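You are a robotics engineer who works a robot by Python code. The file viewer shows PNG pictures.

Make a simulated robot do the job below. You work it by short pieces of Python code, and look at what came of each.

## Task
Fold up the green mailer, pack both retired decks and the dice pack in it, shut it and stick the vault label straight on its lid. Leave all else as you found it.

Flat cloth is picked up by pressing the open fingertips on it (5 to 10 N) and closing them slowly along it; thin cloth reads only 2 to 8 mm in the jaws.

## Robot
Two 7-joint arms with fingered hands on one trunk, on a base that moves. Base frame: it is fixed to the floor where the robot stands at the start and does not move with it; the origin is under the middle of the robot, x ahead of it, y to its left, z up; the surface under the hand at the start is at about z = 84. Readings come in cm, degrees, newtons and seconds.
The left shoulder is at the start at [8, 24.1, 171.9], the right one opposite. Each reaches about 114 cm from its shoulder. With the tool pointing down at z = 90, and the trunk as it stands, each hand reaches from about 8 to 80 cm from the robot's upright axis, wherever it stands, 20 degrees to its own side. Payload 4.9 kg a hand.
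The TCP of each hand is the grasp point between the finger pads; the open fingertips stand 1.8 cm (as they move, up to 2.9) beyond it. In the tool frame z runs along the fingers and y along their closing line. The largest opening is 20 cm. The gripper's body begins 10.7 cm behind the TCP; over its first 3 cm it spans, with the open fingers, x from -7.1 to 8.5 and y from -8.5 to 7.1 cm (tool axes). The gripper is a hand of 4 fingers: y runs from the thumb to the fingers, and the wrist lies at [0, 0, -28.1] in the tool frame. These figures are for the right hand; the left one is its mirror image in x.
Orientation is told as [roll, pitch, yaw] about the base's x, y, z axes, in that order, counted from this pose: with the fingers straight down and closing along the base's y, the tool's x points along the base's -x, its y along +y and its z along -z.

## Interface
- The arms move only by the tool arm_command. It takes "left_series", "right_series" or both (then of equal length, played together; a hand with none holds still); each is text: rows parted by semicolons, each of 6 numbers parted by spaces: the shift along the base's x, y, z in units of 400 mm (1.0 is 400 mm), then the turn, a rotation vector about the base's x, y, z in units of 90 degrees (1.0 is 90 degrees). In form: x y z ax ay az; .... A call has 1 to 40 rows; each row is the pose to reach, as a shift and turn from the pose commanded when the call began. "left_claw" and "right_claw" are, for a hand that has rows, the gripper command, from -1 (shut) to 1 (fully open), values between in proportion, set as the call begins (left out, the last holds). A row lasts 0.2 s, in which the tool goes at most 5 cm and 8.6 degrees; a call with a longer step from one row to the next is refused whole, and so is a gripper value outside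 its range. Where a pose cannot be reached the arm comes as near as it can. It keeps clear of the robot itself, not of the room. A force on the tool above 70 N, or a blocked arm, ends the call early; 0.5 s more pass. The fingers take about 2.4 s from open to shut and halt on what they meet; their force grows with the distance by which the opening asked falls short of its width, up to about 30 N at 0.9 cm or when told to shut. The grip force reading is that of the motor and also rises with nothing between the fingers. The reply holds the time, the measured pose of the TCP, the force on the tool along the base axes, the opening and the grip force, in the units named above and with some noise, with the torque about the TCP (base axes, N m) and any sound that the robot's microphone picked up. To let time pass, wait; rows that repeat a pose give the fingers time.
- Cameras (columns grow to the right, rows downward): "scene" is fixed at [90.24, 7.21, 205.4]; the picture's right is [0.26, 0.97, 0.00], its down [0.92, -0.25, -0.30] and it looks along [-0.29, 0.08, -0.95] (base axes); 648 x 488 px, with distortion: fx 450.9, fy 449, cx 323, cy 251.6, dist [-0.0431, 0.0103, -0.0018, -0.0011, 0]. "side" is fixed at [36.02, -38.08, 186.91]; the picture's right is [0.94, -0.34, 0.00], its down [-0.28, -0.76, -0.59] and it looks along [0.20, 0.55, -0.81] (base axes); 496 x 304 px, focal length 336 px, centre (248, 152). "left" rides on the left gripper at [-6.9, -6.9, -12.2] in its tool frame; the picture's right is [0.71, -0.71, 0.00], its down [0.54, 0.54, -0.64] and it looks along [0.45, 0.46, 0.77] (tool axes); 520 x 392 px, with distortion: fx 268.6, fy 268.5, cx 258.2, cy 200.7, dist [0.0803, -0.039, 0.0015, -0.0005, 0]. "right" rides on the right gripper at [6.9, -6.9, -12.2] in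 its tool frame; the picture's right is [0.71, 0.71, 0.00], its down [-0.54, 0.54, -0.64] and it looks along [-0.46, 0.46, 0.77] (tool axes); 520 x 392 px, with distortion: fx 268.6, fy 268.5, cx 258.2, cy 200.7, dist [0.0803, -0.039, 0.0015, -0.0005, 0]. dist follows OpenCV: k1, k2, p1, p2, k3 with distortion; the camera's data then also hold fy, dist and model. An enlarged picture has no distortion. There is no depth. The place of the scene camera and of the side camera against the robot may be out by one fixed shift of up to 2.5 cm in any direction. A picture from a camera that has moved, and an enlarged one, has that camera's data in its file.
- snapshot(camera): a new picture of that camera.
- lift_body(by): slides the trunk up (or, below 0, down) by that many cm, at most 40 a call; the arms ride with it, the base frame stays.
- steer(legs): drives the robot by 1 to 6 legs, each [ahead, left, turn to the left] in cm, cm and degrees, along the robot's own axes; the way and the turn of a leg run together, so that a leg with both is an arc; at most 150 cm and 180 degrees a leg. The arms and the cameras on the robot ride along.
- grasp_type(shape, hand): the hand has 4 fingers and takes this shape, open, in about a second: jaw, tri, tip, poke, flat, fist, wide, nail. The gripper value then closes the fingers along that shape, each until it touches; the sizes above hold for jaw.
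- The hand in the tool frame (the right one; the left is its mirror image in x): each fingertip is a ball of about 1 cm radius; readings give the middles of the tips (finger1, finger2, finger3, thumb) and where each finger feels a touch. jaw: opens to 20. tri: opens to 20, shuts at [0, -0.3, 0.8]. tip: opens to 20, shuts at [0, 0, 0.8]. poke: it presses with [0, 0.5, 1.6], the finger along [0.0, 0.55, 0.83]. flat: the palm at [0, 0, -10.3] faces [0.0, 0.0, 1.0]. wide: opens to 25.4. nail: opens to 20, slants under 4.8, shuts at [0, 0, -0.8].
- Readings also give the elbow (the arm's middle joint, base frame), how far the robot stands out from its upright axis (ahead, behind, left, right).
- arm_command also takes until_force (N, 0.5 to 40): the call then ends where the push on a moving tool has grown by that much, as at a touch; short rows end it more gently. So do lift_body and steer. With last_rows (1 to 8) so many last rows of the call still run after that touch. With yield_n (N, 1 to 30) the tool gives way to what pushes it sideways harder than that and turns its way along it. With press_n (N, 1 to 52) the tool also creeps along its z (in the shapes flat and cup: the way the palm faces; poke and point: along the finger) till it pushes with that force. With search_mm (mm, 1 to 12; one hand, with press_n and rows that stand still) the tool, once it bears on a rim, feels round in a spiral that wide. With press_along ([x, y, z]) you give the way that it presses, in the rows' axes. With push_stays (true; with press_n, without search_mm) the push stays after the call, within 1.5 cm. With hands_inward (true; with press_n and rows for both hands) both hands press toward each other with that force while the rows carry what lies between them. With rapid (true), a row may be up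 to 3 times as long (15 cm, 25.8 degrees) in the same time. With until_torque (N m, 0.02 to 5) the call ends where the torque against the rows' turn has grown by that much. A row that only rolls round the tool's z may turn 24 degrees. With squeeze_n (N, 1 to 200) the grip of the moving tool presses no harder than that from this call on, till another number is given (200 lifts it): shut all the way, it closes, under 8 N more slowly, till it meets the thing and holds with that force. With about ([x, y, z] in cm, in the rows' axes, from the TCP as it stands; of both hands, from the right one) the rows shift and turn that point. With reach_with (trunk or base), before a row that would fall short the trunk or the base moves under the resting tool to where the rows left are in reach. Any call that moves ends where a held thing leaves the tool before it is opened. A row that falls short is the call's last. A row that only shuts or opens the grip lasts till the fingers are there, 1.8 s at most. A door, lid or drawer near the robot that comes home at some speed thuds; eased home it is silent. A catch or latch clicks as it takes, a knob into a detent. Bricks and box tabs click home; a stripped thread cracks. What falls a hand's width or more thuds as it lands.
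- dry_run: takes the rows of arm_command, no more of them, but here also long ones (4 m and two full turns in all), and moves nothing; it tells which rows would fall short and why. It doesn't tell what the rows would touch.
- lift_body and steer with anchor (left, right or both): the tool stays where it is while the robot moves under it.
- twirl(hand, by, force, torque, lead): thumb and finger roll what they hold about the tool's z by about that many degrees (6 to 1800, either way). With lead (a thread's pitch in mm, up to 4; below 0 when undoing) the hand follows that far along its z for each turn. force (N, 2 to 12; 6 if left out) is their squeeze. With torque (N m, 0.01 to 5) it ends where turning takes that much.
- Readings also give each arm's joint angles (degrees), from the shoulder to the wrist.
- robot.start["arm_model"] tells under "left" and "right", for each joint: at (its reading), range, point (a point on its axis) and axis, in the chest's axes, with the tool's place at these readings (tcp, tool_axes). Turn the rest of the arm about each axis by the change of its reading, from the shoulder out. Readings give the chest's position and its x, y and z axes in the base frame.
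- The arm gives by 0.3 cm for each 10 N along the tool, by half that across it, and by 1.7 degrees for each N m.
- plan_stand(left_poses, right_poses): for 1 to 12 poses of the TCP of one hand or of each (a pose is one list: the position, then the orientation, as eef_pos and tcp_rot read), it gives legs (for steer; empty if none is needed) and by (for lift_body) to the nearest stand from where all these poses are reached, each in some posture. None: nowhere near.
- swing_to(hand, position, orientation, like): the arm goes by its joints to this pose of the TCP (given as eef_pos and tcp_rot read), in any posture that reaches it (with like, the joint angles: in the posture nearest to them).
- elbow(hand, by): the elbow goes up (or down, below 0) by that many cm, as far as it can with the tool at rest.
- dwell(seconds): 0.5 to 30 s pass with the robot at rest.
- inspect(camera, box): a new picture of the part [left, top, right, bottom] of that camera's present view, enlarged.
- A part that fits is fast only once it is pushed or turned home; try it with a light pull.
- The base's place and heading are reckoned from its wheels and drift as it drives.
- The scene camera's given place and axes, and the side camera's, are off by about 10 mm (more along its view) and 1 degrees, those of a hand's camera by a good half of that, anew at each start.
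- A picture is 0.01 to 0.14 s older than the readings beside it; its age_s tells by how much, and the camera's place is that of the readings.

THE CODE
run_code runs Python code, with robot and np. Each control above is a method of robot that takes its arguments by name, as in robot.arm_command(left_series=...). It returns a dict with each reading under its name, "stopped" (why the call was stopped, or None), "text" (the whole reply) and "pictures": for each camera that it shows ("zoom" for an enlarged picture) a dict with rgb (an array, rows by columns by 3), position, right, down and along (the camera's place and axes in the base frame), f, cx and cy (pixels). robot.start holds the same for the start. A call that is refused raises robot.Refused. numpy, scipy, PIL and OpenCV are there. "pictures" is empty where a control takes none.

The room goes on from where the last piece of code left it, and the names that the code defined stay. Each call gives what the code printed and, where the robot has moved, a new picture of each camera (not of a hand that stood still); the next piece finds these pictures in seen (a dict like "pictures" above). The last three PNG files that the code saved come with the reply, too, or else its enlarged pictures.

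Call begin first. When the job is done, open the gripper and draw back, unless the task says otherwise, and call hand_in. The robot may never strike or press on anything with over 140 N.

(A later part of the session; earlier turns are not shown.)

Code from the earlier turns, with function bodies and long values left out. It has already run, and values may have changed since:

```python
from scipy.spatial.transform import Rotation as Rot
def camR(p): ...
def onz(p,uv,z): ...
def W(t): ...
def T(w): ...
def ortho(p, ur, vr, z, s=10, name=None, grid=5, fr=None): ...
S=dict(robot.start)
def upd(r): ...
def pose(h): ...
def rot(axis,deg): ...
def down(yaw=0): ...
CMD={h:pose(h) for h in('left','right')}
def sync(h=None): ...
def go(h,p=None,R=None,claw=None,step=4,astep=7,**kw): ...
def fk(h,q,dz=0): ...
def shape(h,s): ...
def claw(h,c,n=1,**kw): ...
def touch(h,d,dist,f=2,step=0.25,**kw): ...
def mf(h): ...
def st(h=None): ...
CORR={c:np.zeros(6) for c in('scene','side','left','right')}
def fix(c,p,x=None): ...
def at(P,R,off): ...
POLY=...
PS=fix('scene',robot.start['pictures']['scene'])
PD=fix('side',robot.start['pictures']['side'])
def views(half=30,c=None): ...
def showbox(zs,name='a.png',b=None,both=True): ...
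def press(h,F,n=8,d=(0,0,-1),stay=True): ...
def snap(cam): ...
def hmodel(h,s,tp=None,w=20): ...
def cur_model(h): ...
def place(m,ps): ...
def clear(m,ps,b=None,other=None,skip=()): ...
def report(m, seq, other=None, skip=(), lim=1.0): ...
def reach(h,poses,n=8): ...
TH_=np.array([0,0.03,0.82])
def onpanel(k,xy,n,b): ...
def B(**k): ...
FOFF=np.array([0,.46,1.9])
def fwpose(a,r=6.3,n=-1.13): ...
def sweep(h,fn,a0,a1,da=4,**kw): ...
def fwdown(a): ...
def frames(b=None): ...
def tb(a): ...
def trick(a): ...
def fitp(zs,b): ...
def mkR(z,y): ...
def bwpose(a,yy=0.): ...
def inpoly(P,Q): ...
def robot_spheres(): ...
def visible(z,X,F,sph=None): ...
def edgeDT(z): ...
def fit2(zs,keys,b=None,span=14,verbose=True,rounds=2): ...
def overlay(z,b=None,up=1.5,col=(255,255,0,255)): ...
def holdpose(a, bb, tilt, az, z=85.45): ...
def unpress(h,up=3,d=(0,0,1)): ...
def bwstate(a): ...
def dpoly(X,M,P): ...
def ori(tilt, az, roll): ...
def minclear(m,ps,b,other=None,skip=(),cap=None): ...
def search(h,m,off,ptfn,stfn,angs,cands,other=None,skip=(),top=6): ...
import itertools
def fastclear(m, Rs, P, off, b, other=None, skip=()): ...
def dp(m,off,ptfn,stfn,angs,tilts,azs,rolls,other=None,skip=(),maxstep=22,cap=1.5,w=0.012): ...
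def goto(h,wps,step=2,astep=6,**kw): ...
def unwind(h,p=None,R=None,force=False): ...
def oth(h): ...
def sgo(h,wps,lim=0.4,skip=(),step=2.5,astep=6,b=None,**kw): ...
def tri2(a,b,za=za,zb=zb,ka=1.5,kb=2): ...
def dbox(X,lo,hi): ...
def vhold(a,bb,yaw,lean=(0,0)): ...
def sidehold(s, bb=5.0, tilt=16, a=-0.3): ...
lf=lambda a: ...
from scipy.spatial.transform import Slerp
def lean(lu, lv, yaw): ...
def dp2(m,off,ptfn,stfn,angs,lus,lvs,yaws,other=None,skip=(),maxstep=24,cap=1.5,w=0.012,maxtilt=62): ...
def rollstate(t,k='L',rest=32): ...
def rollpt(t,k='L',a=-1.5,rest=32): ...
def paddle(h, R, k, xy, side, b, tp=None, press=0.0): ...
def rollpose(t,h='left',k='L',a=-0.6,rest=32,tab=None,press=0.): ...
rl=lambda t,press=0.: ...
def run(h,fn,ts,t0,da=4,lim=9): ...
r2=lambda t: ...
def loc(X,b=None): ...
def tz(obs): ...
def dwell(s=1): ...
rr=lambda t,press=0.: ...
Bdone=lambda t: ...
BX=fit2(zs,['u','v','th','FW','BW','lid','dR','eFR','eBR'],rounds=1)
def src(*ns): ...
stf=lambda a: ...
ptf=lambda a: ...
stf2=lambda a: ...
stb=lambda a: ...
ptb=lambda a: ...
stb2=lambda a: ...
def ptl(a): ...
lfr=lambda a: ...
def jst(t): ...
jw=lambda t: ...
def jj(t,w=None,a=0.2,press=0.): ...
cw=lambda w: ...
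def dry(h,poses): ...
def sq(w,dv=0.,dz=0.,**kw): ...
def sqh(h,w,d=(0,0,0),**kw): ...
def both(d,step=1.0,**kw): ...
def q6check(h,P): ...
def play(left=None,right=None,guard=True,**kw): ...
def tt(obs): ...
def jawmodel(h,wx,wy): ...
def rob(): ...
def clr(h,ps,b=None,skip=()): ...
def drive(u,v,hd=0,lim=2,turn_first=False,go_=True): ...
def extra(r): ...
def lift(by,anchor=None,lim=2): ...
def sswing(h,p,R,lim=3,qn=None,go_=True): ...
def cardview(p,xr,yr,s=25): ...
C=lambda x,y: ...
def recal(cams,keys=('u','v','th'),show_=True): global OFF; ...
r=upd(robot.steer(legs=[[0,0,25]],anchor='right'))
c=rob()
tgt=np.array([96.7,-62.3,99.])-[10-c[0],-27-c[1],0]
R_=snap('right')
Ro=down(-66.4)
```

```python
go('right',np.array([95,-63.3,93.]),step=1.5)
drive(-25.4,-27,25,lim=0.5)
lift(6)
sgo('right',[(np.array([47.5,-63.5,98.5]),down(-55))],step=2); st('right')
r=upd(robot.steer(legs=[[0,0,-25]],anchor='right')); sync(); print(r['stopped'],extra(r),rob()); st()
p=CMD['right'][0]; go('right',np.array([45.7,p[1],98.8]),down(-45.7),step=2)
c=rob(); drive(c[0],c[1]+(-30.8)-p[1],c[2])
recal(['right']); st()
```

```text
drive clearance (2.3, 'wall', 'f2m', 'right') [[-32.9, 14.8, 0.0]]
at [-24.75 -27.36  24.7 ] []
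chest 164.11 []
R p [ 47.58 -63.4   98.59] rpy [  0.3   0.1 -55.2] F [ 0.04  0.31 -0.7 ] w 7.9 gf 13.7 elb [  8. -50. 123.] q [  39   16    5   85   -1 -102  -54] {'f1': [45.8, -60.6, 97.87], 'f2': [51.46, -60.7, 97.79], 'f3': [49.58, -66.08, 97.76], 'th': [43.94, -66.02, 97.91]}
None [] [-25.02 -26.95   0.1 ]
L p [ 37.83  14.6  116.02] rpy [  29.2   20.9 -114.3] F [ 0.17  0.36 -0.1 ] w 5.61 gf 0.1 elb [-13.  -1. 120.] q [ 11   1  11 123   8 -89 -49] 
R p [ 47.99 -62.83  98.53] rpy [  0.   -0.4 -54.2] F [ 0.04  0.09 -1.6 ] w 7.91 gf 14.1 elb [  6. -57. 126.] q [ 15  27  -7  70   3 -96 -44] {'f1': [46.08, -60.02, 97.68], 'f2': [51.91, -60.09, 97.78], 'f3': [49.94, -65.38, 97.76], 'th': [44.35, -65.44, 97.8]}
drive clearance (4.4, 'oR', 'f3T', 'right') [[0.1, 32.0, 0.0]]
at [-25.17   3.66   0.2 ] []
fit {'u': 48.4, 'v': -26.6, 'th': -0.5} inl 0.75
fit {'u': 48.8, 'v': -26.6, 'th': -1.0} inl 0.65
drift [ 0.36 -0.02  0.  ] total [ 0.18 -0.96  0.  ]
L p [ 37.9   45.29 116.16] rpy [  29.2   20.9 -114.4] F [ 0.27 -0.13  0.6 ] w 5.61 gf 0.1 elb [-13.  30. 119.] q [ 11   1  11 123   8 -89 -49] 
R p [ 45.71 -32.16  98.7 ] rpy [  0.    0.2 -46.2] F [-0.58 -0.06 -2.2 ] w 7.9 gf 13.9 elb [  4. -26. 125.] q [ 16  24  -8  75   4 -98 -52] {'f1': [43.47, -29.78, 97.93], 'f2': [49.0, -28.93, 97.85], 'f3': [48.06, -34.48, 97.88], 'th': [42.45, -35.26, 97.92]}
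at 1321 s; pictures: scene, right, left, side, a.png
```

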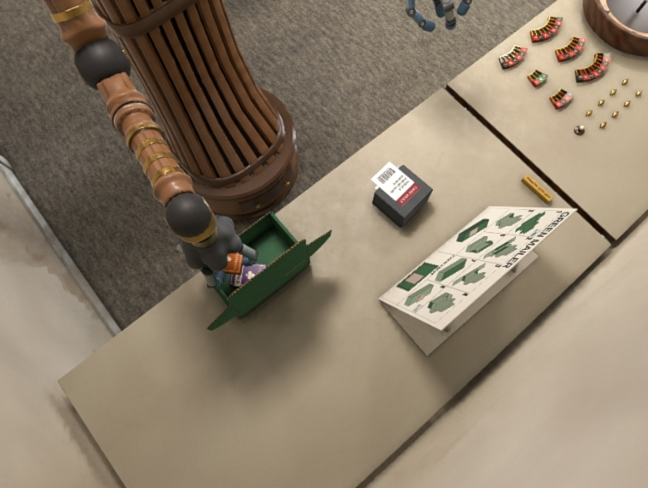

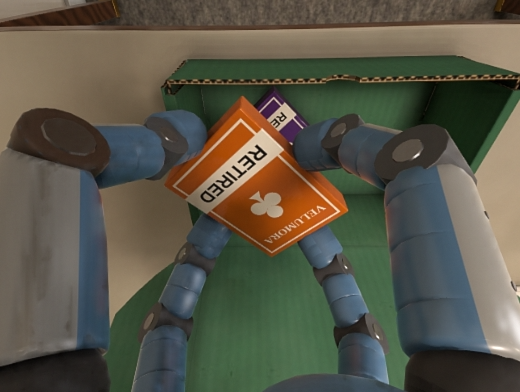

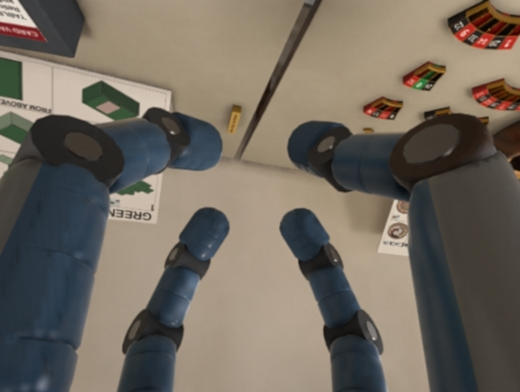

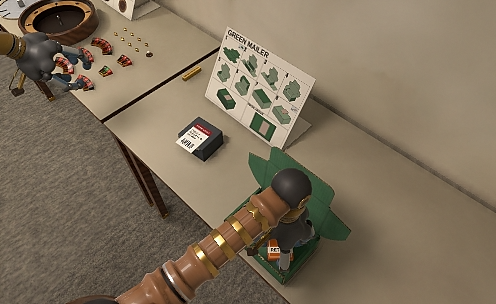

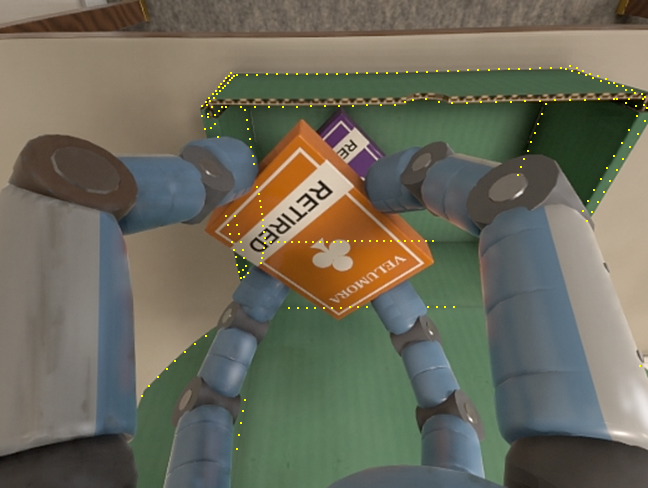

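```python
P=onpanel('base',(0.1,-3.3),0,BX); Rp=down(-45+BX['th'])
sgo('right',[(np.r_[P[:2],97.5],Rp),(np.r_[P[:2],89.2],Rp)],lim=0.4,step=1.5)
dwell(.6); st('right')
touch('right',(0,0,-1),1.8,f=1.5,step=0.2); dwell(.6); st('right')
if mf('right')[2]<-0.3:
    p,R=CMD['right']; go('right',p+[0,0,-0.08],step=0.2); dwell(.5); print(mf('right'))
claw('right',cw(9.6),n=4); dwell(.5); st('right')
p,R=CMD['right']; go('right',p+[0,0,3],step=0.7); go('right',p+[0,0,10],step=1.5); go('right',np.array([45.5,p[1],99.]),step=1.5)
R_=snap('right'); b2=fit2([R_],['u','v','th']); ortho(R_,(40,57),(-40,-13),87.6,24,name='a.png',grid=2)
```

```text
R p [ 48.62 -29.64  89.22] rpy [ -0.3  -0.2 -45.7] F [-0.09 -0.1  -0.62] w 7.89 gf 14.0 elb [  8. -25. 127.] q [ 13  30  -9  53   4 -82 -50] {'f1': [46.26, -27.24, 88.41], 'f2': [51.95, -26.35, 88.42], 'f3': [50.94, -31.98, 88.5], 'th': [45.39, -32.8, 88.56]}
  >> stopped in row 8 (right hand): the force on the tool changed by as much as was asked; the commanded pose now lies on the row's line, as far along as the tool got
R p [ 48.71 -29.7   88.05] rpy [ -0.3  -0.2 -45.7] F [-0.19 -0.08 -0.43] w 7.89 gf 14.5 elb [  9. -26. 128.] q [ 13  30  -9  50   4 -80 -50] {'f1': [46.42, -27.36, 87.25], 'f2': [52.15, -26.44, 87.18], 'f3': [51.03, -31.91, 87.22], 'th': [45.52, -32.85, 87.39]}
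[-0.1   0.04  0.7 ]
R p [ 48.73 -29.73  87.8 ] rpy [ -0.3  -0.2 -45.7] F [-0.45  0.32  0.11] w 9.67 gf 0.1 elb [  9. -25. 128.] q [ 13  30  -9  49   4 -80 -50] 
fit {'u': 48.9, 'v': -26.6, 'th': -1.3} inl 0.89
at 1334 s; pictures: scene, right, side, a.png
```

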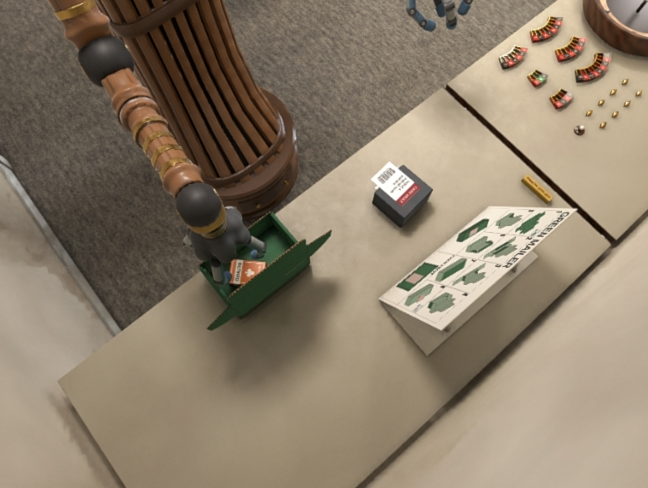

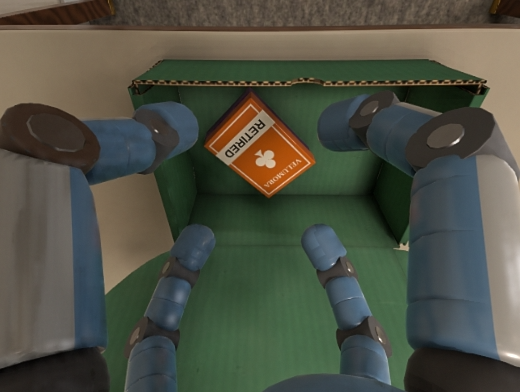

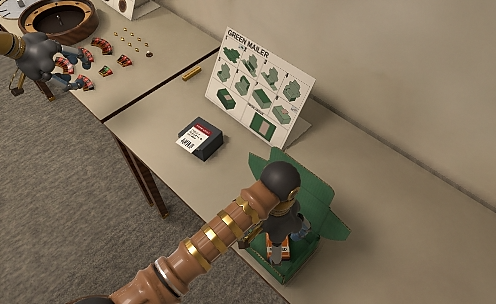

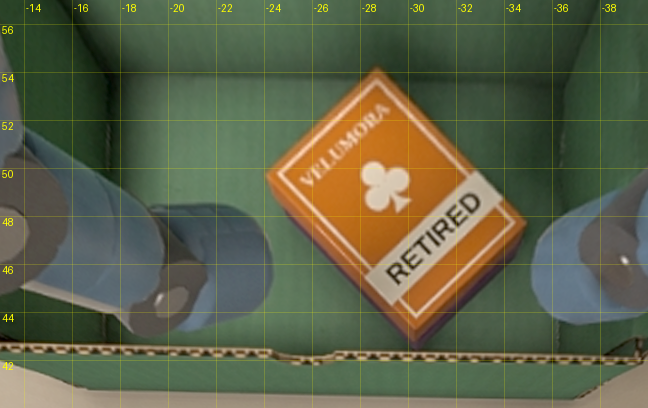

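```python
c=rob(); drive(c[0]-6,c[1]+6,0)
c=rob(); print(c)
sswing('right',(c[0]+64,c[1]-42,131),lean(-48,5,-60))
sswing('left',(c[0]+72.6,c[1]+26,100),down(-135))
drive(c[0],21.7,0)
drive(8.5,21.7,0,lim=1.5)
st()
L=snap('left'); ortho(L,(72,91),(39,57),85.9,30,name='a.png',grid=2)
```

```text
drive clearance (4.8, 'FW', 'f1T', 'right') [[-6.0, 6.0, 0.0]]
at [-31.15   9.94   0.1 ] []
[-31.15   9.94   0.1 ]
swing right [ 25.   7.  -1. 134.  13. -94. -47.] err 0.02 clear (5.3, 'FW', 'f3T') elbow v -19
[]
R p [ 32.91 -32.02 131.02] rpy [ 42.1 -25.9 -70.3] F [-0.06  0.58  0.9 ] w 9.69 gf 0.1 elb [-14. -18. 120.] q [ 23   6   1 135  13 -94 -47] 
swing left [ -3.  26.   7.  73.  -3. -99. -49.] err 0.01 clear (10.8, 'disp', 'f2d') elbow v 33
[]
L p [41.51 35.85 99.93] rpy [   0.     0.2 -135. ] F [-0.43 -0.46 -0.5 ] w 5.61 gf 0.1 elb [ -0.  34. 126.] q [  -1   25    4   75   -2 -100  -48] 
drive clearance (10.7, 'disp', 'f2d', 'left') [[0.0, 11.8, 0.0]]
at [-31.23  21.77   0.  ] []
drive clearance (3.9000000000000004, 'card', 'f2m', 'left') [[39.7, -0.1, 0.0]]
at [ 7.86 21.4   0.3 ] []
L p [80.48 47.48 99.98] rpy [   0.     0.  -135.3] F [-0.15  0.4  -0.2 ] w 5.57 gf 0.2 elb [ 39.  46. 125.] q [  -1   25    4   75   -2 -100  -48] 
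R p [ 71.82 -20.58 130.92] rpy [ 42.  -26.1 -70.4] F [ 0.3   0.63 -0.3 ] w 9.69 gf 0.1 elb [ 24.  -6. 120.] q [ 23   6   1 136  14 -95 -47]
at 1347 s; pictures: scene, right, left, side, a.png
```

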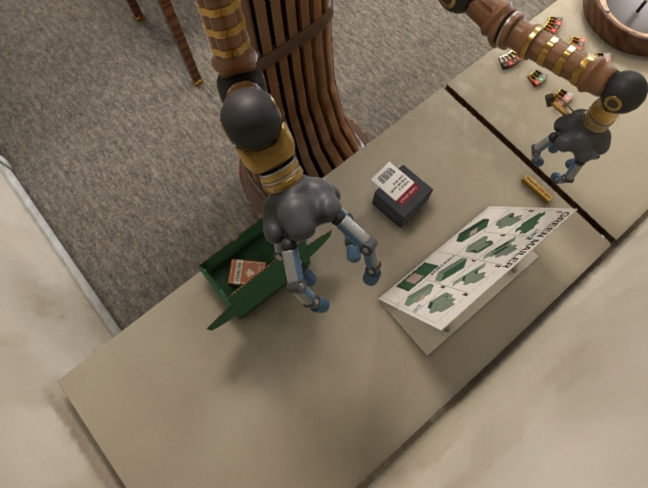

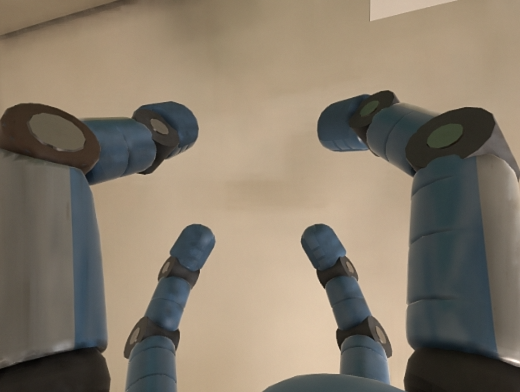

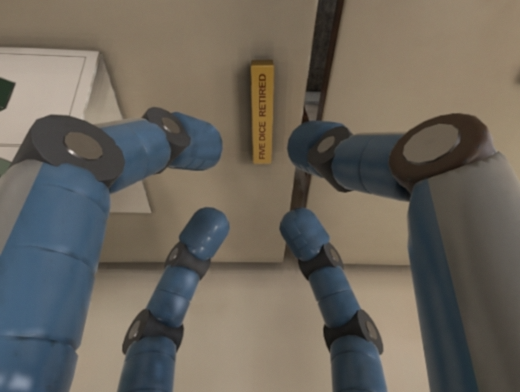

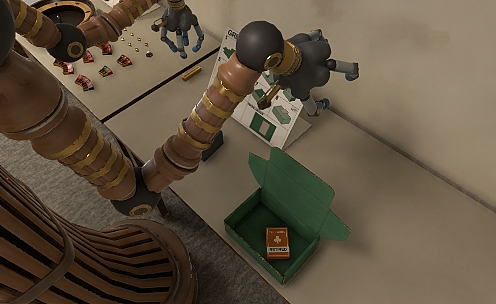

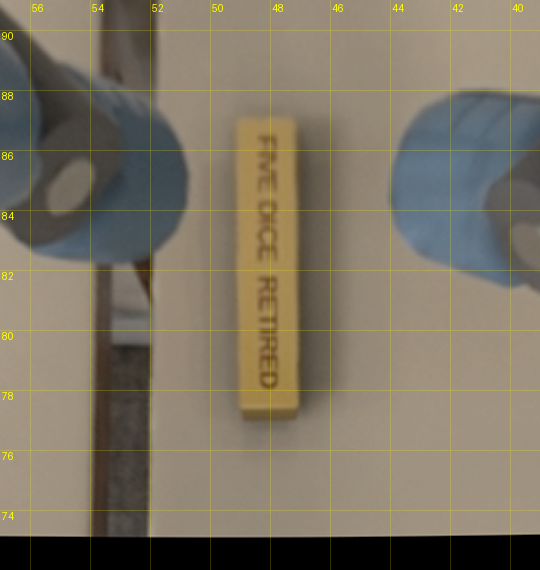

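```python
print('leg behind',T(onz(PS,np.array([[198.,84]]),0)).round(),T(onz(PS,np.array([[141.,19]]),0)).round())
claw('left',cw(6.2),n=2)
Rd=down(-134.4)
go('left',np.array([82.2,48.08,89.]),Rd,step=2); dwell(.5); st('left')
go('left',np.array([82.2,48.08,86.1]),Rd,step=0.5,until_force=3); dwell(.6); st('left')
if pose('left')[0][2]<86.4:
    claw('left',cw(1.5),n=8,squeeze_n=12); dwell(.8); st('left'); print(S['left_fingertips'])
    p,R=CMD['left']; go('left',p+[0,0,3],step=0.8); dwell(1); st('left')
```

```text
leg behind [-78.  16.   0.] [-135.   17.    0.]
L p [82.1  47.96 89.08] rpy [   0.     0.1 -134.2] F [-0.08  0.04  0.04] w 6.29 gf 0.0 elb [ 41.  46. 127.] q [  0  30   4  52  -2 -82 -47] 
L p [82.34 47.95 86.01] rpy [   0.1    0.1 -134.2] F [-0.14  0.22  0.18] w 6.29 gf 0.1 elb [ 43.  46. 128.] q [  0  32   4  45  -2 -76 -47] 
L p [82.34 47.95 86.  ] rpy [   0.1    0.1 -134.2] F [-0.29  0.06  0.09] w 3.39 gf 11.7 elb [ 43.  46. 128.] q [  0  32   4  45  -2 -76 -47] {'f1': [80.83, 46.79, 85.19], 'f2': [83.82, 46.95, 85.43], 'f3': [83.77, 48.86, 85.49], 'th': [80.7, 48.86, 85.33]}
[[-2.24, 0.2, 0.63], [-0.12, 2.19, 0.59], [2.17, -0.01, 0.53], [-0.06, -2.33, 0.63]]
L p [82.3  47.96 89.1 ] rpy [   0.1    0.1 -134.2] F [-0.01  0.16 -0.38] w 3.4 gf 11.7 elb [ 41.  46. 128.] q [  0  30   4  53  -2 -82 -47] {'f1': [80.87, 46.9, 88.27], 'f2': [83.8, 46.95, 88.56], 'f3': [83.82, 49.02, 88.46], 'th': [80.76, 48.79, 88.5]}
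at 1358 s; pictures: scene, left, side
```

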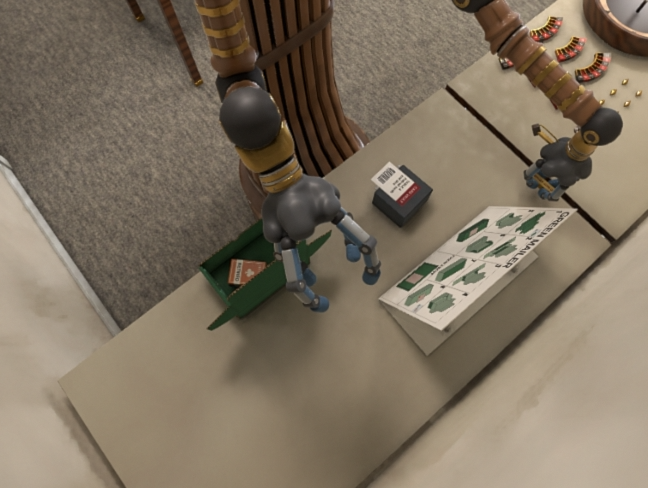

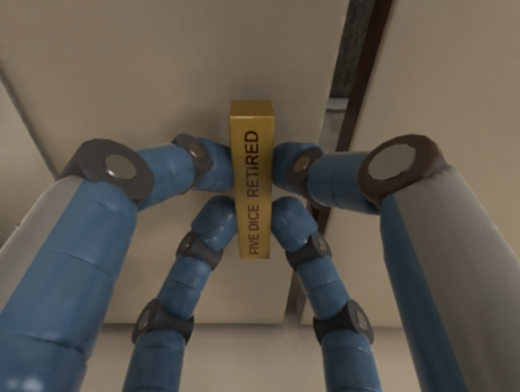

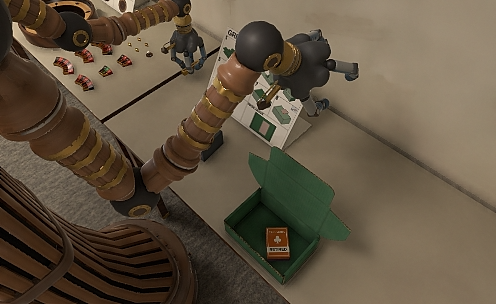

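```python
go('left',np.array([80.5,48,99.]),step=2)
drive(-27,21.5,0,lim=1.5)
drive(-27,-20,0)
r=upd(robot.steer(legs=[[8.5,0,0]],anchor='left')); sync(); print(r['stopped'],extra(r),rob())
sgo('left',[(np.array([45.5,-22,98.5]),down(-135.8))],step=2)
st(); recal(['left'])
```

```text
drive clearance (4.6, 'card', 'f2m', 'left') [[-34.8, 0.3, 0.0], [0.0, 0.0, -0.3]]
at [-26.92  21.64  -0.4 ] []
drive clearance (4.3, 'disp', 'f2T', 'left') [[0.2, -41.6, 0.0], [0.0, 0.0, 0.4]]
at [-26.81 -19.14   0.5 ] []
None [] [-18.59 -19.06   0.3 ]
L p [ 45.58 -21.86  98.61] rpy [   0.     0.1 -135.9] F [ 0.51 -0.79 -1.  ] w 3.41 gf 11.9 elb [  8.  -3. 124.] q [-22  22  -7  78   2 -99 -18] {'f1': [44.09, -22.95, 97.85], 'f2': [47.06, -22.9, 98.06], 'f3': [47.1, -20.9, 98.01], 'th': [44.05, -21.04, 98.06]}
R p [ 45.72 -60.48 131.13] rpy [ 42.2 -25.9 -69.9] F [ 0.79  0.74 -0.2 ] w 9.69 gf 0.0 elb [ -2. -47. 120.] q [ 23   6   1 135  13 -94 -47] 
fit {'u': 48.8, 'v': -26.6, 'th': -0.7} inl 0.77
fit {'u': 48.6, 'v': -26.4, 'th': -1.5} inl 0.75
drift [-0.21  0.16  0.  ] total [-0.03 -0.8   0.  ]
at 1374 s; pictures: scene, right, left, side, a.png
```

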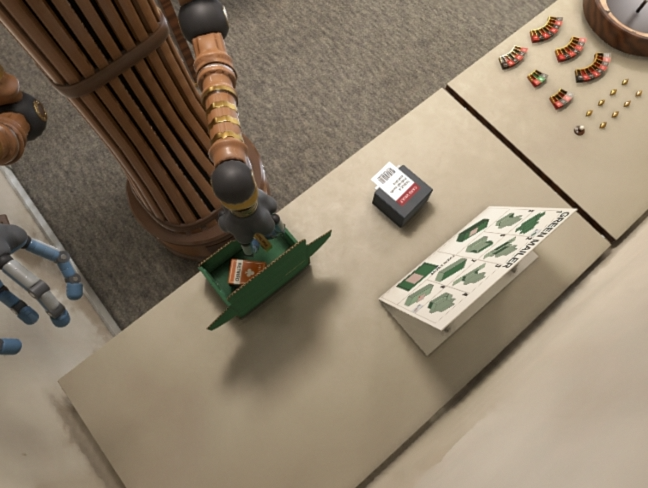

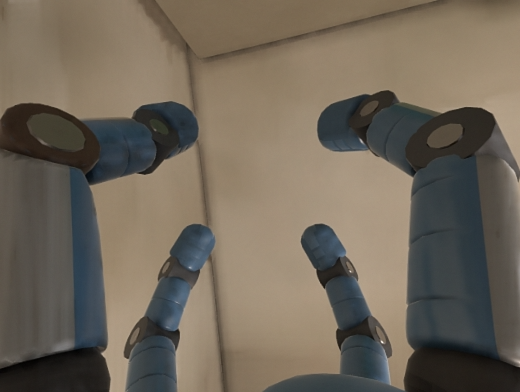

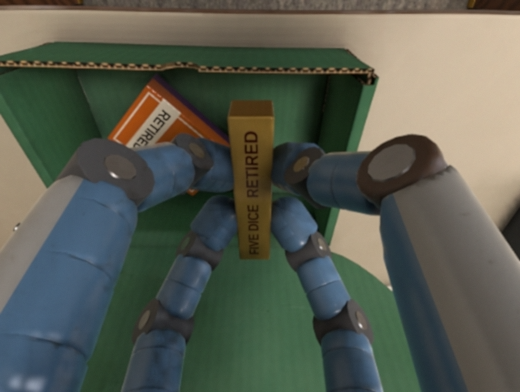

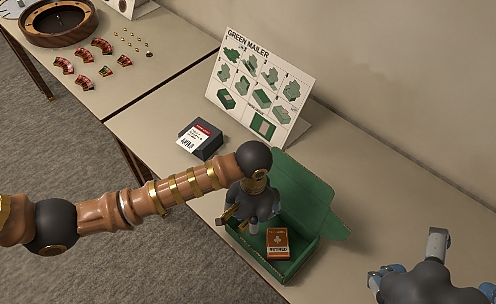

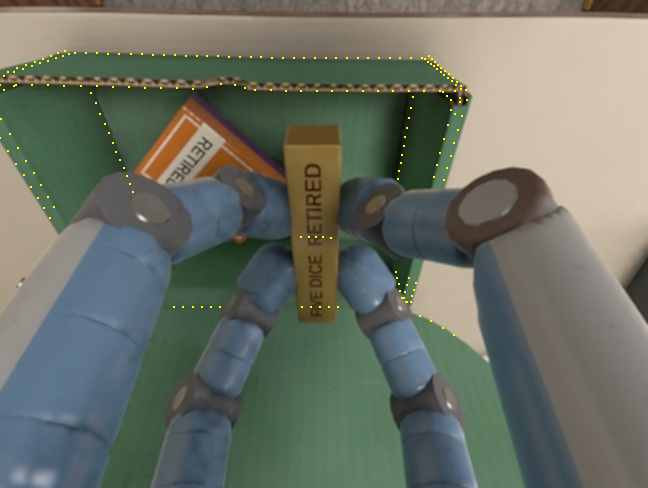

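```python
P=onpanel('base',(0.8,4.65),0,BX); Rp=down(-135+BX['th'])
sgo('left',[(np.r_[P[:2],97.5],Rp),(np.r_[P[:2],90],Rp)],lim=0.3,step=1.5); dwell(.5)
go('left',np.r_[P[:2],87.2],step=0.4,until_force=2); dwell(.6); st('left')
if pose('left')[0][2]<87.5:
    touch('left',(0,0,-1),1.3,f=1.5,step=0.2); dwell(.6); st('left')
```

```text
L p [ 49.62 -21.68  87.39] rpy [   0.1    0.1 -135.9] F [ 0.1   0.33 -0.35] w 3.38 gf 12.1 elb [ 13.  -4. 127.] q [-21  29  -7  50   3 -79 -20] {'f1': [48.26, -22.8, 86.58], 'f2': [51.13, -22.8, 86.85], 'f3': [51.18, -20.71, 86.76], 'th': [48.1, -20.86, 86.79]}
  >> stopped in row 7 (left hand): the force on the tool changed by as much as was asked; the commanded pose now lies on the row's line, as far along as the tool got
L p [ 49.51 -21.71  86.14] rpy [   0.     0.  -135.9] F [-0.14  0.21  0.36] w 3.41 gf 12.3 elb [ 13.  -5. 127.] q [-21  30  -7  48   3 -77 -20] {'f1': [48.11, -22.78, 85.27], 'f2': [50.94, -22.81, 85.59], 'f3': [51.13, -20.71, 85.55], 'th': [47.93, -20.86, 85.52]}
at 1382 s; pictures: scene, left, side
```

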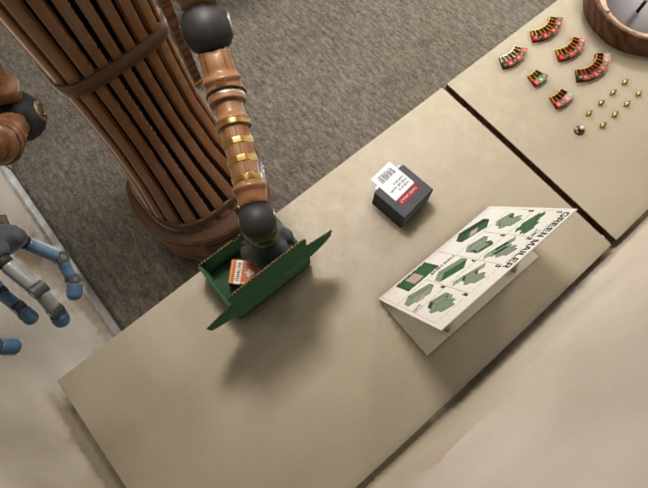

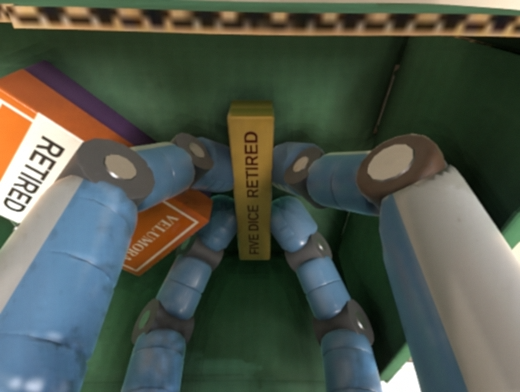

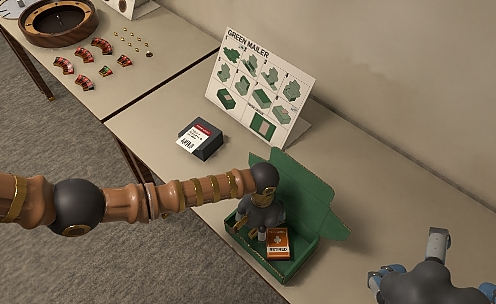

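```python
p,R=CMD['left']; go('left',p+[0,0,0.1],step=0.2)
claw('left',cw(4.5),n=4); dwell(.5); st('left')
p,R=CMD['left']; go('left',p+[0,0,3],step=0.7); go('left',p+[-0.8,-1,10],step=1.5); go('left',np.array([44.5,-24,99.]),step=1.5)
claw('left',cw(11),n=2)
L=snap('left'); zs=views(22); b=fit2(zs,['u','v','th','FW','BW','lid','dL','dR','tuck']); b2=fit2([L],['u','v','th'],b)
ortho(L,(40,57),(-40,-13),86.5,24,name='b.png',grid=2); showbox(zs,b=b)
```

```text
L p [ 49.41 -21.7   86.27] rpy [   0.1    0.1 -135.9] F [ 0.22 -0.    0.65] w 4.54 gf 0.1 elb [ 13.  -5. 128.] q [-21  30  -7  48   3 -77 -20] {'f2': [51.49, -23.89, 84.42]}
fit {'u': 48.6, 'v': -26.4, 'th': -0.6, 'FW': 88.3, 'BW': 85.1, 'lid': 1.2, 'dL': -1.5, 'dR': -3.2, 'tuck': -2.7} inl 0.75
fit {'u': 48.7, 'v': -26.5, 'th': -1.3} inl 0.86
at 1391 s; pictures: scene, left, side, b.png, a.png
```

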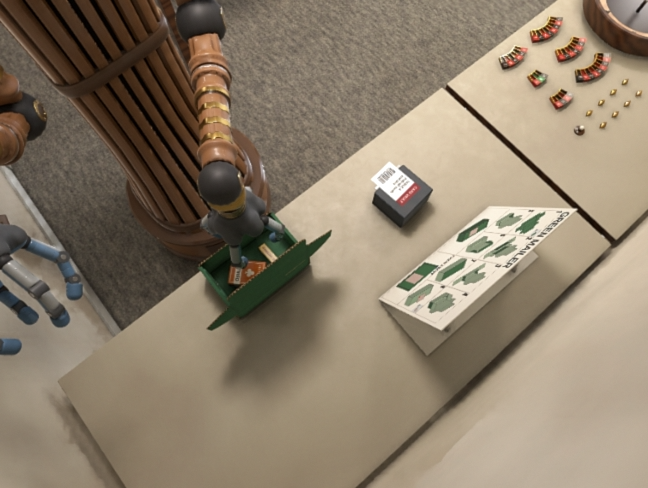

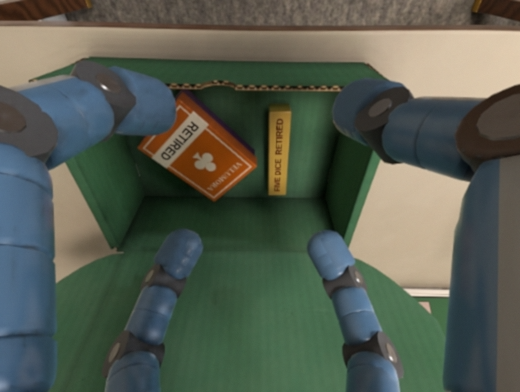

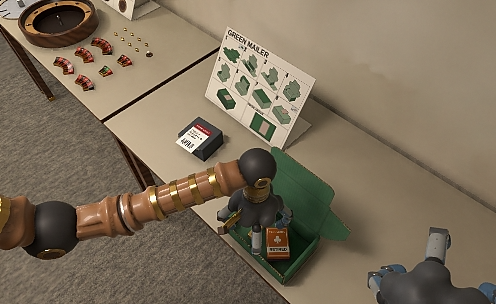

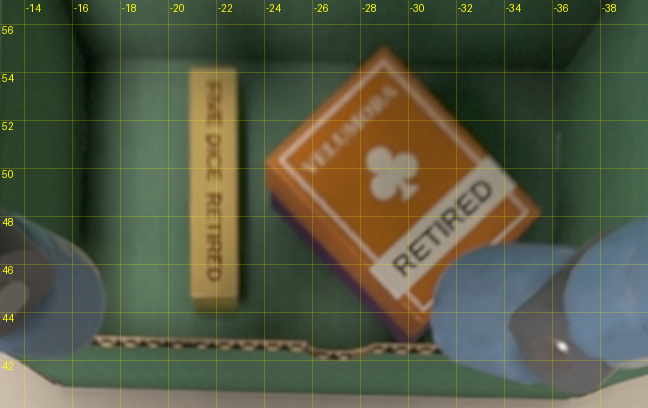

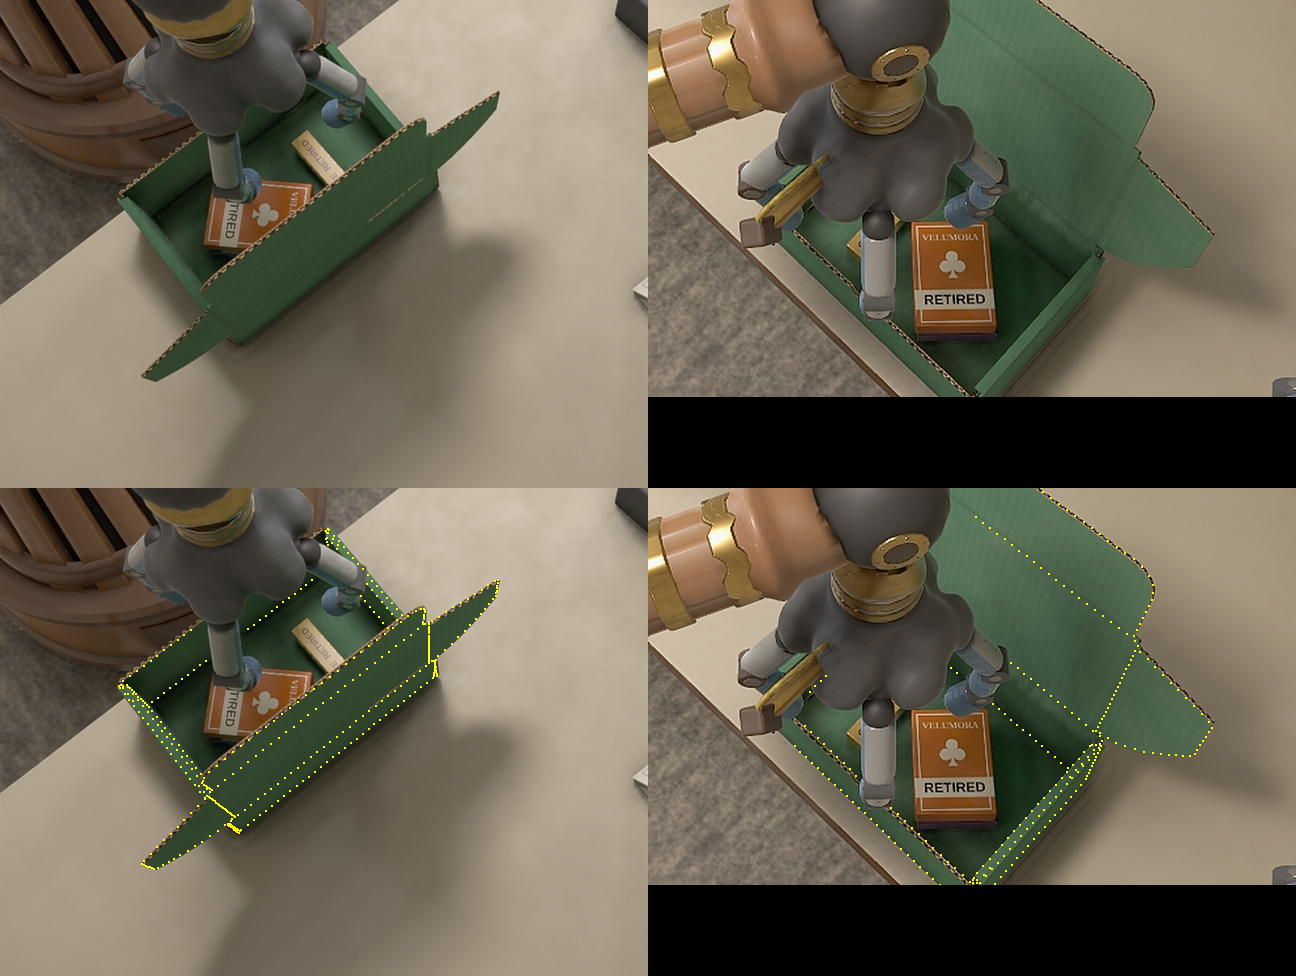

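```python
def rotfixed(dth,c):
    global PS,PD
    Rz=rot('z',dth); cb=W(np.r_[c[:2],0])
    for cam in('scene','side'):
        p0=robot.start['pictures'][cam]; R=camR(p0); U,_,Vt=np.linalg.svd(R); R=U@Vt
        q=fix(cam,p0); R2=np.array([q['right'],q['down'],q['along']])@Rz.T; pos=Rz@(q['position']-cb)+cb
        CORR[cam][:3]=R@(pos-np.asarray(p0['position'])); CORR[cam][3:]=np.degrees(Rot.from_matrix(R2@R.T).as_rotvec())
    PS=fix('scene',robot.start['pictures']['scene']); PD=fix('side',robot.start['pictures']['side'])
rotfixed(-0.6,(48.6,-26.4)); zs=views(22); b=fit2(zs,['u','v','th','FW','BW','lid','dL','dR','tuck'],b); BX.update(b); BX['tuck']=-1
def deckhold(s,tilt,bb=-2.5,a=0.3,lu=0):
    P=onpanel('base',(a,bb),0,BX); P[2]=87.6+1.05
    return at(P,rot('z',BX['th'])@rot('v',lu)@ori(tilt,s*90,0),FOFF)
mFl=hmodel('left','flat'); HL=deckhold(1,20)
print({k:v for k,v in clear(mFl,HL,BX).items() if v[0]<3}); print({k:v for k,v in clear(mFl,HL,B(BW=93,dR=122)).items() if v[0]<3})
oL=place(mFl,HL); mPr=hmodel('right','poke')
std=lambda a:B(BW=np.interp(a,[-20,10,80,122],[85,92,92,89]),dR=max(a,-3) )
ptd=lambda a:onpanel('dR',(5.6,-7.6 if POLY['dR'][1][1]<0 else 7.6),-1.13,dict(std(a),dR=a))
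print([ptd(a).round(1) for a in(-25,0,90,122)])
angs=[-25,-10,10,30,50,70,90,106,122]
fdr=dp(mPr,TH_,ptd,std,angs,[35,45,55,65,75],[-130,-115,-100,-90,-80,-70,-60],[-90,-60,-30,0,30,60,90],other=oL,skip=[('dR','thT')],cap=1.5,maxstep=24)
reach('right',[fdr(a) for a in angs],9); reach('left',[HL],1)
```

```text
fit {'u': 48.6, 'v': -26.4, 'th': -1.2, 'FW': 88.3, 'BW': 85.2, 'lid': 1.0, 'dL': -1.5, 'dR': -3.4, 'tuck': -2.6} inl 0.77
{'FW': (2.7, 'f1m'), 'BW': (2.5, 'f3m'), 'lid': (1.3, 'palm')}
{'FW': (2.7, 'f1m'), 'BW': (1.4, 'f3m'), 'lid': (-1.3, 'palm'), 'tuck': (0.9, 'wrist'), 'dR': (1.6, 'f2p')}
[array([ 60.4, -41.8,  99.5]), array([ 56.8, -42.7,  99.8]), array([ 49.7, -38.1,  99.5]), array([ 50.7, -35. ,  99.8])]
-25 (75, -60, -60) (1.7, 'dR', 'f2d')
-10 (75, -60, -60) (1.3, 'dR', 'thd')
10 (75, -60, -60) (0.8, 'dR', 'thd')
30 (75, -70, -60) (0.8, 'dR', 'thd')
50 (75, -80, -60) (0.8, 'dR', 'thd')
70 (75, -90, -60) (0.8, 'dR', 'thd')
90 (75, -100, -60) (0.8, 'dR', 'thd')
106 (75, -115, -60) (0.8, 'dR', 'thd')
122 (75, -115, -60) (0.7, 'dR', 'thd')
right (row,err,q4,q6,q7,col,elbow v) [(0, np.float64(17.7), 34, -104, -170, 55, -57), (1, np.float64(16.6), 35, -105, -170, 55, -58), (2, np.float64(15.0), 37, -107, -170, 54, -58), (3, np.float64(10.9), 38, -103, -170, 53, -59), (4, np.float64(6.9), 39, -99, -170, 52, -58), (5, np.float64(3.2), 42, -94, -170, 49, -57), (6, np.float64(0.1), 46, -92, -170, 44, -53), (7, np.float64(0.0), 65, -82, -162, 35, -48), (8, np.float64(0.0), 65, -80, -161, 35, -48)]
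left (row,err,q4,q6,q7,col,elbow v) [(0, np.float64(0.0), 56, -76, -73, 34, -4)]
at 1391 s; pictures: 1429_zoom.png, 1430_zoom.png
```

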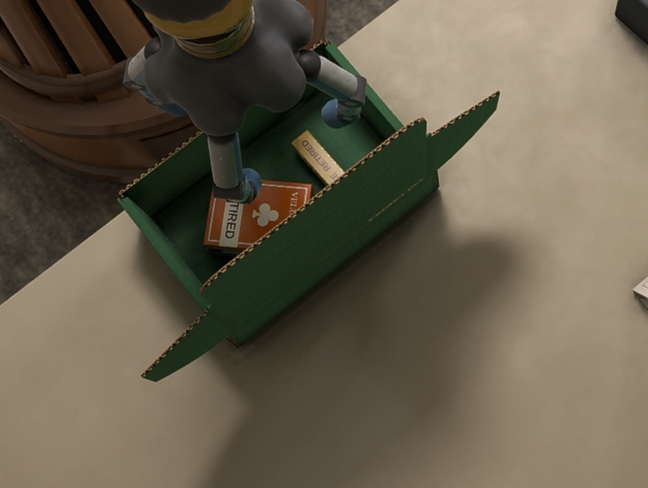

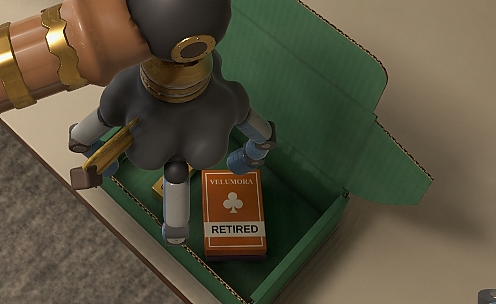

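```python
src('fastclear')
def shoulder(h): return fk(h,np.array(S[h+'_joint angles'],float))[2][1]
def armcost(Sh,Pt,Rs,off):
    z=Rs[:,:,2]; Wp=Pt-Rs@np.asarray(off,float)-28.1*z; d=Wp-Sh; D=np.linalg.norm(d,axis=1); e=d/D[:,None]
    L1,L2=44.5,41.6; Dc=np.minimum(D,85.9); a=(L1**2-L2**2+Dc**2)/(2*Dc); hh=np.sqrt(np.maximum(L1**2-a*a,0))
    dn=np.array([0,0,-1.])-e*(e@[0,0,-1.])[:,None]; dn/=np.linalg.norm(dn,axis=1)[:,None]
    E=Sh+a[:,None]*e+hh[:,None]*dn; f=Wp-E; f/=np.linalg.norm(f,axis=1)[:,None]
    bend=np.degrees(np.arccos((f*z).sum(1)))
    return np.maximum(D-83,0)**2*.5+np.maximum(bend-100,0)**2*.05+np.maximum(58-D,0)**2*.02
def dp3(h,m,off,ptfn,stfn,angs,C,Rf_=ori,other=None,skip=(),maxstep=24,cap=1.5,w=0.012,Sh=None):
    Sh=shoulder(h) if Sh is None else Sh
    Rs=np.array([Rf_(*c) for c in C]); q=Rot.from_matrix(Rs).as_quat()
    D=np.degrees(2*np.arccos(np.clip(np.abs(q@q.T),0,1))); D=np.where(D>maxstep,1e6,w*D**2/10)
    cost=lambda c:np.maximum(cap-c,0)**2+4*np.maximum(0.3-c,0)
    cs=[cost(fastclear(m,Rs,ptfn(a),off,stfn(a),other,skip))+armcost(Sh,ptfn(a),Rs,off) for a in angs]
    J=cs[0]; bp=[]
    for c in cs[1:]:
        M=J[:,None]+D; bp.append(M.argmin(0)); J=M.min(0)+c
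    i=J.argmin(); idx=[i]
    for p_ in bp[::-1]: i=p_[i]; idx.append(i)
    idx=idx[::-1]
    for a,i in zip(angs,idx): print(a,C[i],minclear(m,at(ptfn(a),Rs[i],off),stfn(a),other,skip))
    sl=Slerp(np.arange(len(angs)),Rot.from_matrix(Rs[idx])); A=np.array(angs,float); sgn=np.sign(A[-1]-A[0])
    Rf=lambda a:sl(np.interp(sgn*a,sgn*A,np.arange(len(A)))).as_matrix()
    fn=lambda a:at(ptfn(a),Rf(a),off); fn.R=Rf
    return fn
std=lambda a:B(BW=np.interp(a,[-20,5,122],[85.2,89,88]),dR=max(a,-3))
ptd=lambda a:onpanel('dR',(5.6,7.6),-1.13,dict(std(a),dR=a))
C_=list(itertools.product([25,35,45,55,65],[-135,-120,-105,-90,-75,-60],range(-45,181,15)))
fdr=dp3('right',mPr,TH_,ptd,std,angs,C_,other=oL,skip=[('dR','thT')],cap=1.2,maxstep=26)
reach('right',[fdr(a) for a in angs],9)
```

```text
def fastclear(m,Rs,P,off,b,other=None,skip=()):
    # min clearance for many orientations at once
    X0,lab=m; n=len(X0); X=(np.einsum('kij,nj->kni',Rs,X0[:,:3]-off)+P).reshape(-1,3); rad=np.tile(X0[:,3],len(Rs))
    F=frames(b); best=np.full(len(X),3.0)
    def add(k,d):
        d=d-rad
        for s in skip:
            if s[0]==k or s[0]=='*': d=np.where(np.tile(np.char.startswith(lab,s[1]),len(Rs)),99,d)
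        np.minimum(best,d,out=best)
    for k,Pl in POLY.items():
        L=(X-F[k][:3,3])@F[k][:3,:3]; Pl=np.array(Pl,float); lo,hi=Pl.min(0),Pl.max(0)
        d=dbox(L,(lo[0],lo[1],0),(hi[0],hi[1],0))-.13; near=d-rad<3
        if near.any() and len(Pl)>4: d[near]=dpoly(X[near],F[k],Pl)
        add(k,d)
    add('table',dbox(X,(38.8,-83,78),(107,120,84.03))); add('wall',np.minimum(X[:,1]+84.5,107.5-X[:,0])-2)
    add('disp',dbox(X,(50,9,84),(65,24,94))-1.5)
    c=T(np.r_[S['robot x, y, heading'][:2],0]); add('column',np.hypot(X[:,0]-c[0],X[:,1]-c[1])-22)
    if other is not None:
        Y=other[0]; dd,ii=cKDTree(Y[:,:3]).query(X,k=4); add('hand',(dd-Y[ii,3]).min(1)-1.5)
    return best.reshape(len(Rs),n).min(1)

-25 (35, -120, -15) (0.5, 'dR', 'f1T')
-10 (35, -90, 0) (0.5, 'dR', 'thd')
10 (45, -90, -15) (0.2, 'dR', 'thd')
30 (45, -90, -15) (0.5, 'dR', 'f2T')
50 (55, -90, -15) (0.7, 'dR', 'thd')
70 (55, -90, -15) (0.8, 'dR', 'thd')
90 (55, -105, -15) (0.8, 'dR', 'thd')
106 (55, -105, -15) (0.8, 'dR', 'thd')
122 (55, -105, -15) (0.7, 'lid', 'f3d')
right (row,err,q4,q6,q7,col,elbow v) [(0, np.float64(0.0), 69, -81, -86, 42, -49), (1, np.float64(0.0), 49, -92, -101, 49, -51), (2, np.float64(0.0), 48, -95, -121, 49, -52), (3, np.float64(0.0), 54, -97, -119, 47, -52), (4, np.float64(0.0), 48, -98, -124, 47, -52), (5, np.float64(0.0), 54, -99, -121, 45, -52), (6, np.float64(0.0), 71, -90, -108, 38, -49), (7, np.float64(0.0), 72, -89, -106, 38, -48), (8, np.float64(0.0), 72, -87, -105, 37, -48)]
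at 1391 s; pictures: none, as the robot has not moved
```

```python
shape('left','flat'); sync('left')
p,R=HL
sgo('left',[(p+[-1,2,10],R),(p+[0,0,1.2],R)],lim=0.4,step=2)
touch('left',(0,0,-1),2.0,f=3,step=0.2,quiet=True); press('left',15); dwell(.6); st('left')
shape('right','poke'); sync('right')
p,R=fdr(-25); print(p)
sswing('right',p+[-4,-12,8],R)
sgo('right',[(p+[0.5,-7,3],R),(p,R)],lim=0.3,step=1.5); st('right')
zs=views(24); b=fit2(zs,['u','v','th','BW','lid','dR']); showbox(zs,b=b)
```

```text
L p [ 49.08 -27.96  90.33] rpy [ 20.3   0.4 178.8] F [-0.78  1.36 15.53] w 0.02 gf 0.1 elb [ 12.  -2. 126.] q [-16  26 -10  58  23 -76 -71] {'f1': [45.58, -28.92, 87.5], 'f3': [52.49, -28.98, 87.53]}
[ 60.07 -42.25 100.17]
swing right [ 25.  25.  -2.  79.  36. -97. -91.] err 0.01 clear (9.2, 'dR', 'thT') elbow v -52
[]
R p [ 56.15 -54.19 108.16] rpy [ 34.2  -8.4 -17.7] F [-0.3  -0.41 -0.2 ] w 0.0 gf 0.1 elb [ 10. -52. 125.] q [ 25  24  -2  81  36 -98 -91] 
R p [ 59.82 -42.27 100.06] rpy [ 33.9  -8.7 -17.6] F [-0.16 -0.59 -0.8 ] w 0.0 gf 0.1 elb [ 11. -48. 125.] q [ 16  23  -5  71  35 -82 -87] 
fit {'u': 48.6, 'v': -26.5, 'th': -1.0, 'BW': 84.9, 'lid': 0.8, 'dR': -2.2} inl 0.8
at 1408 s; pictures: scene, right, left, side, a.png
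```

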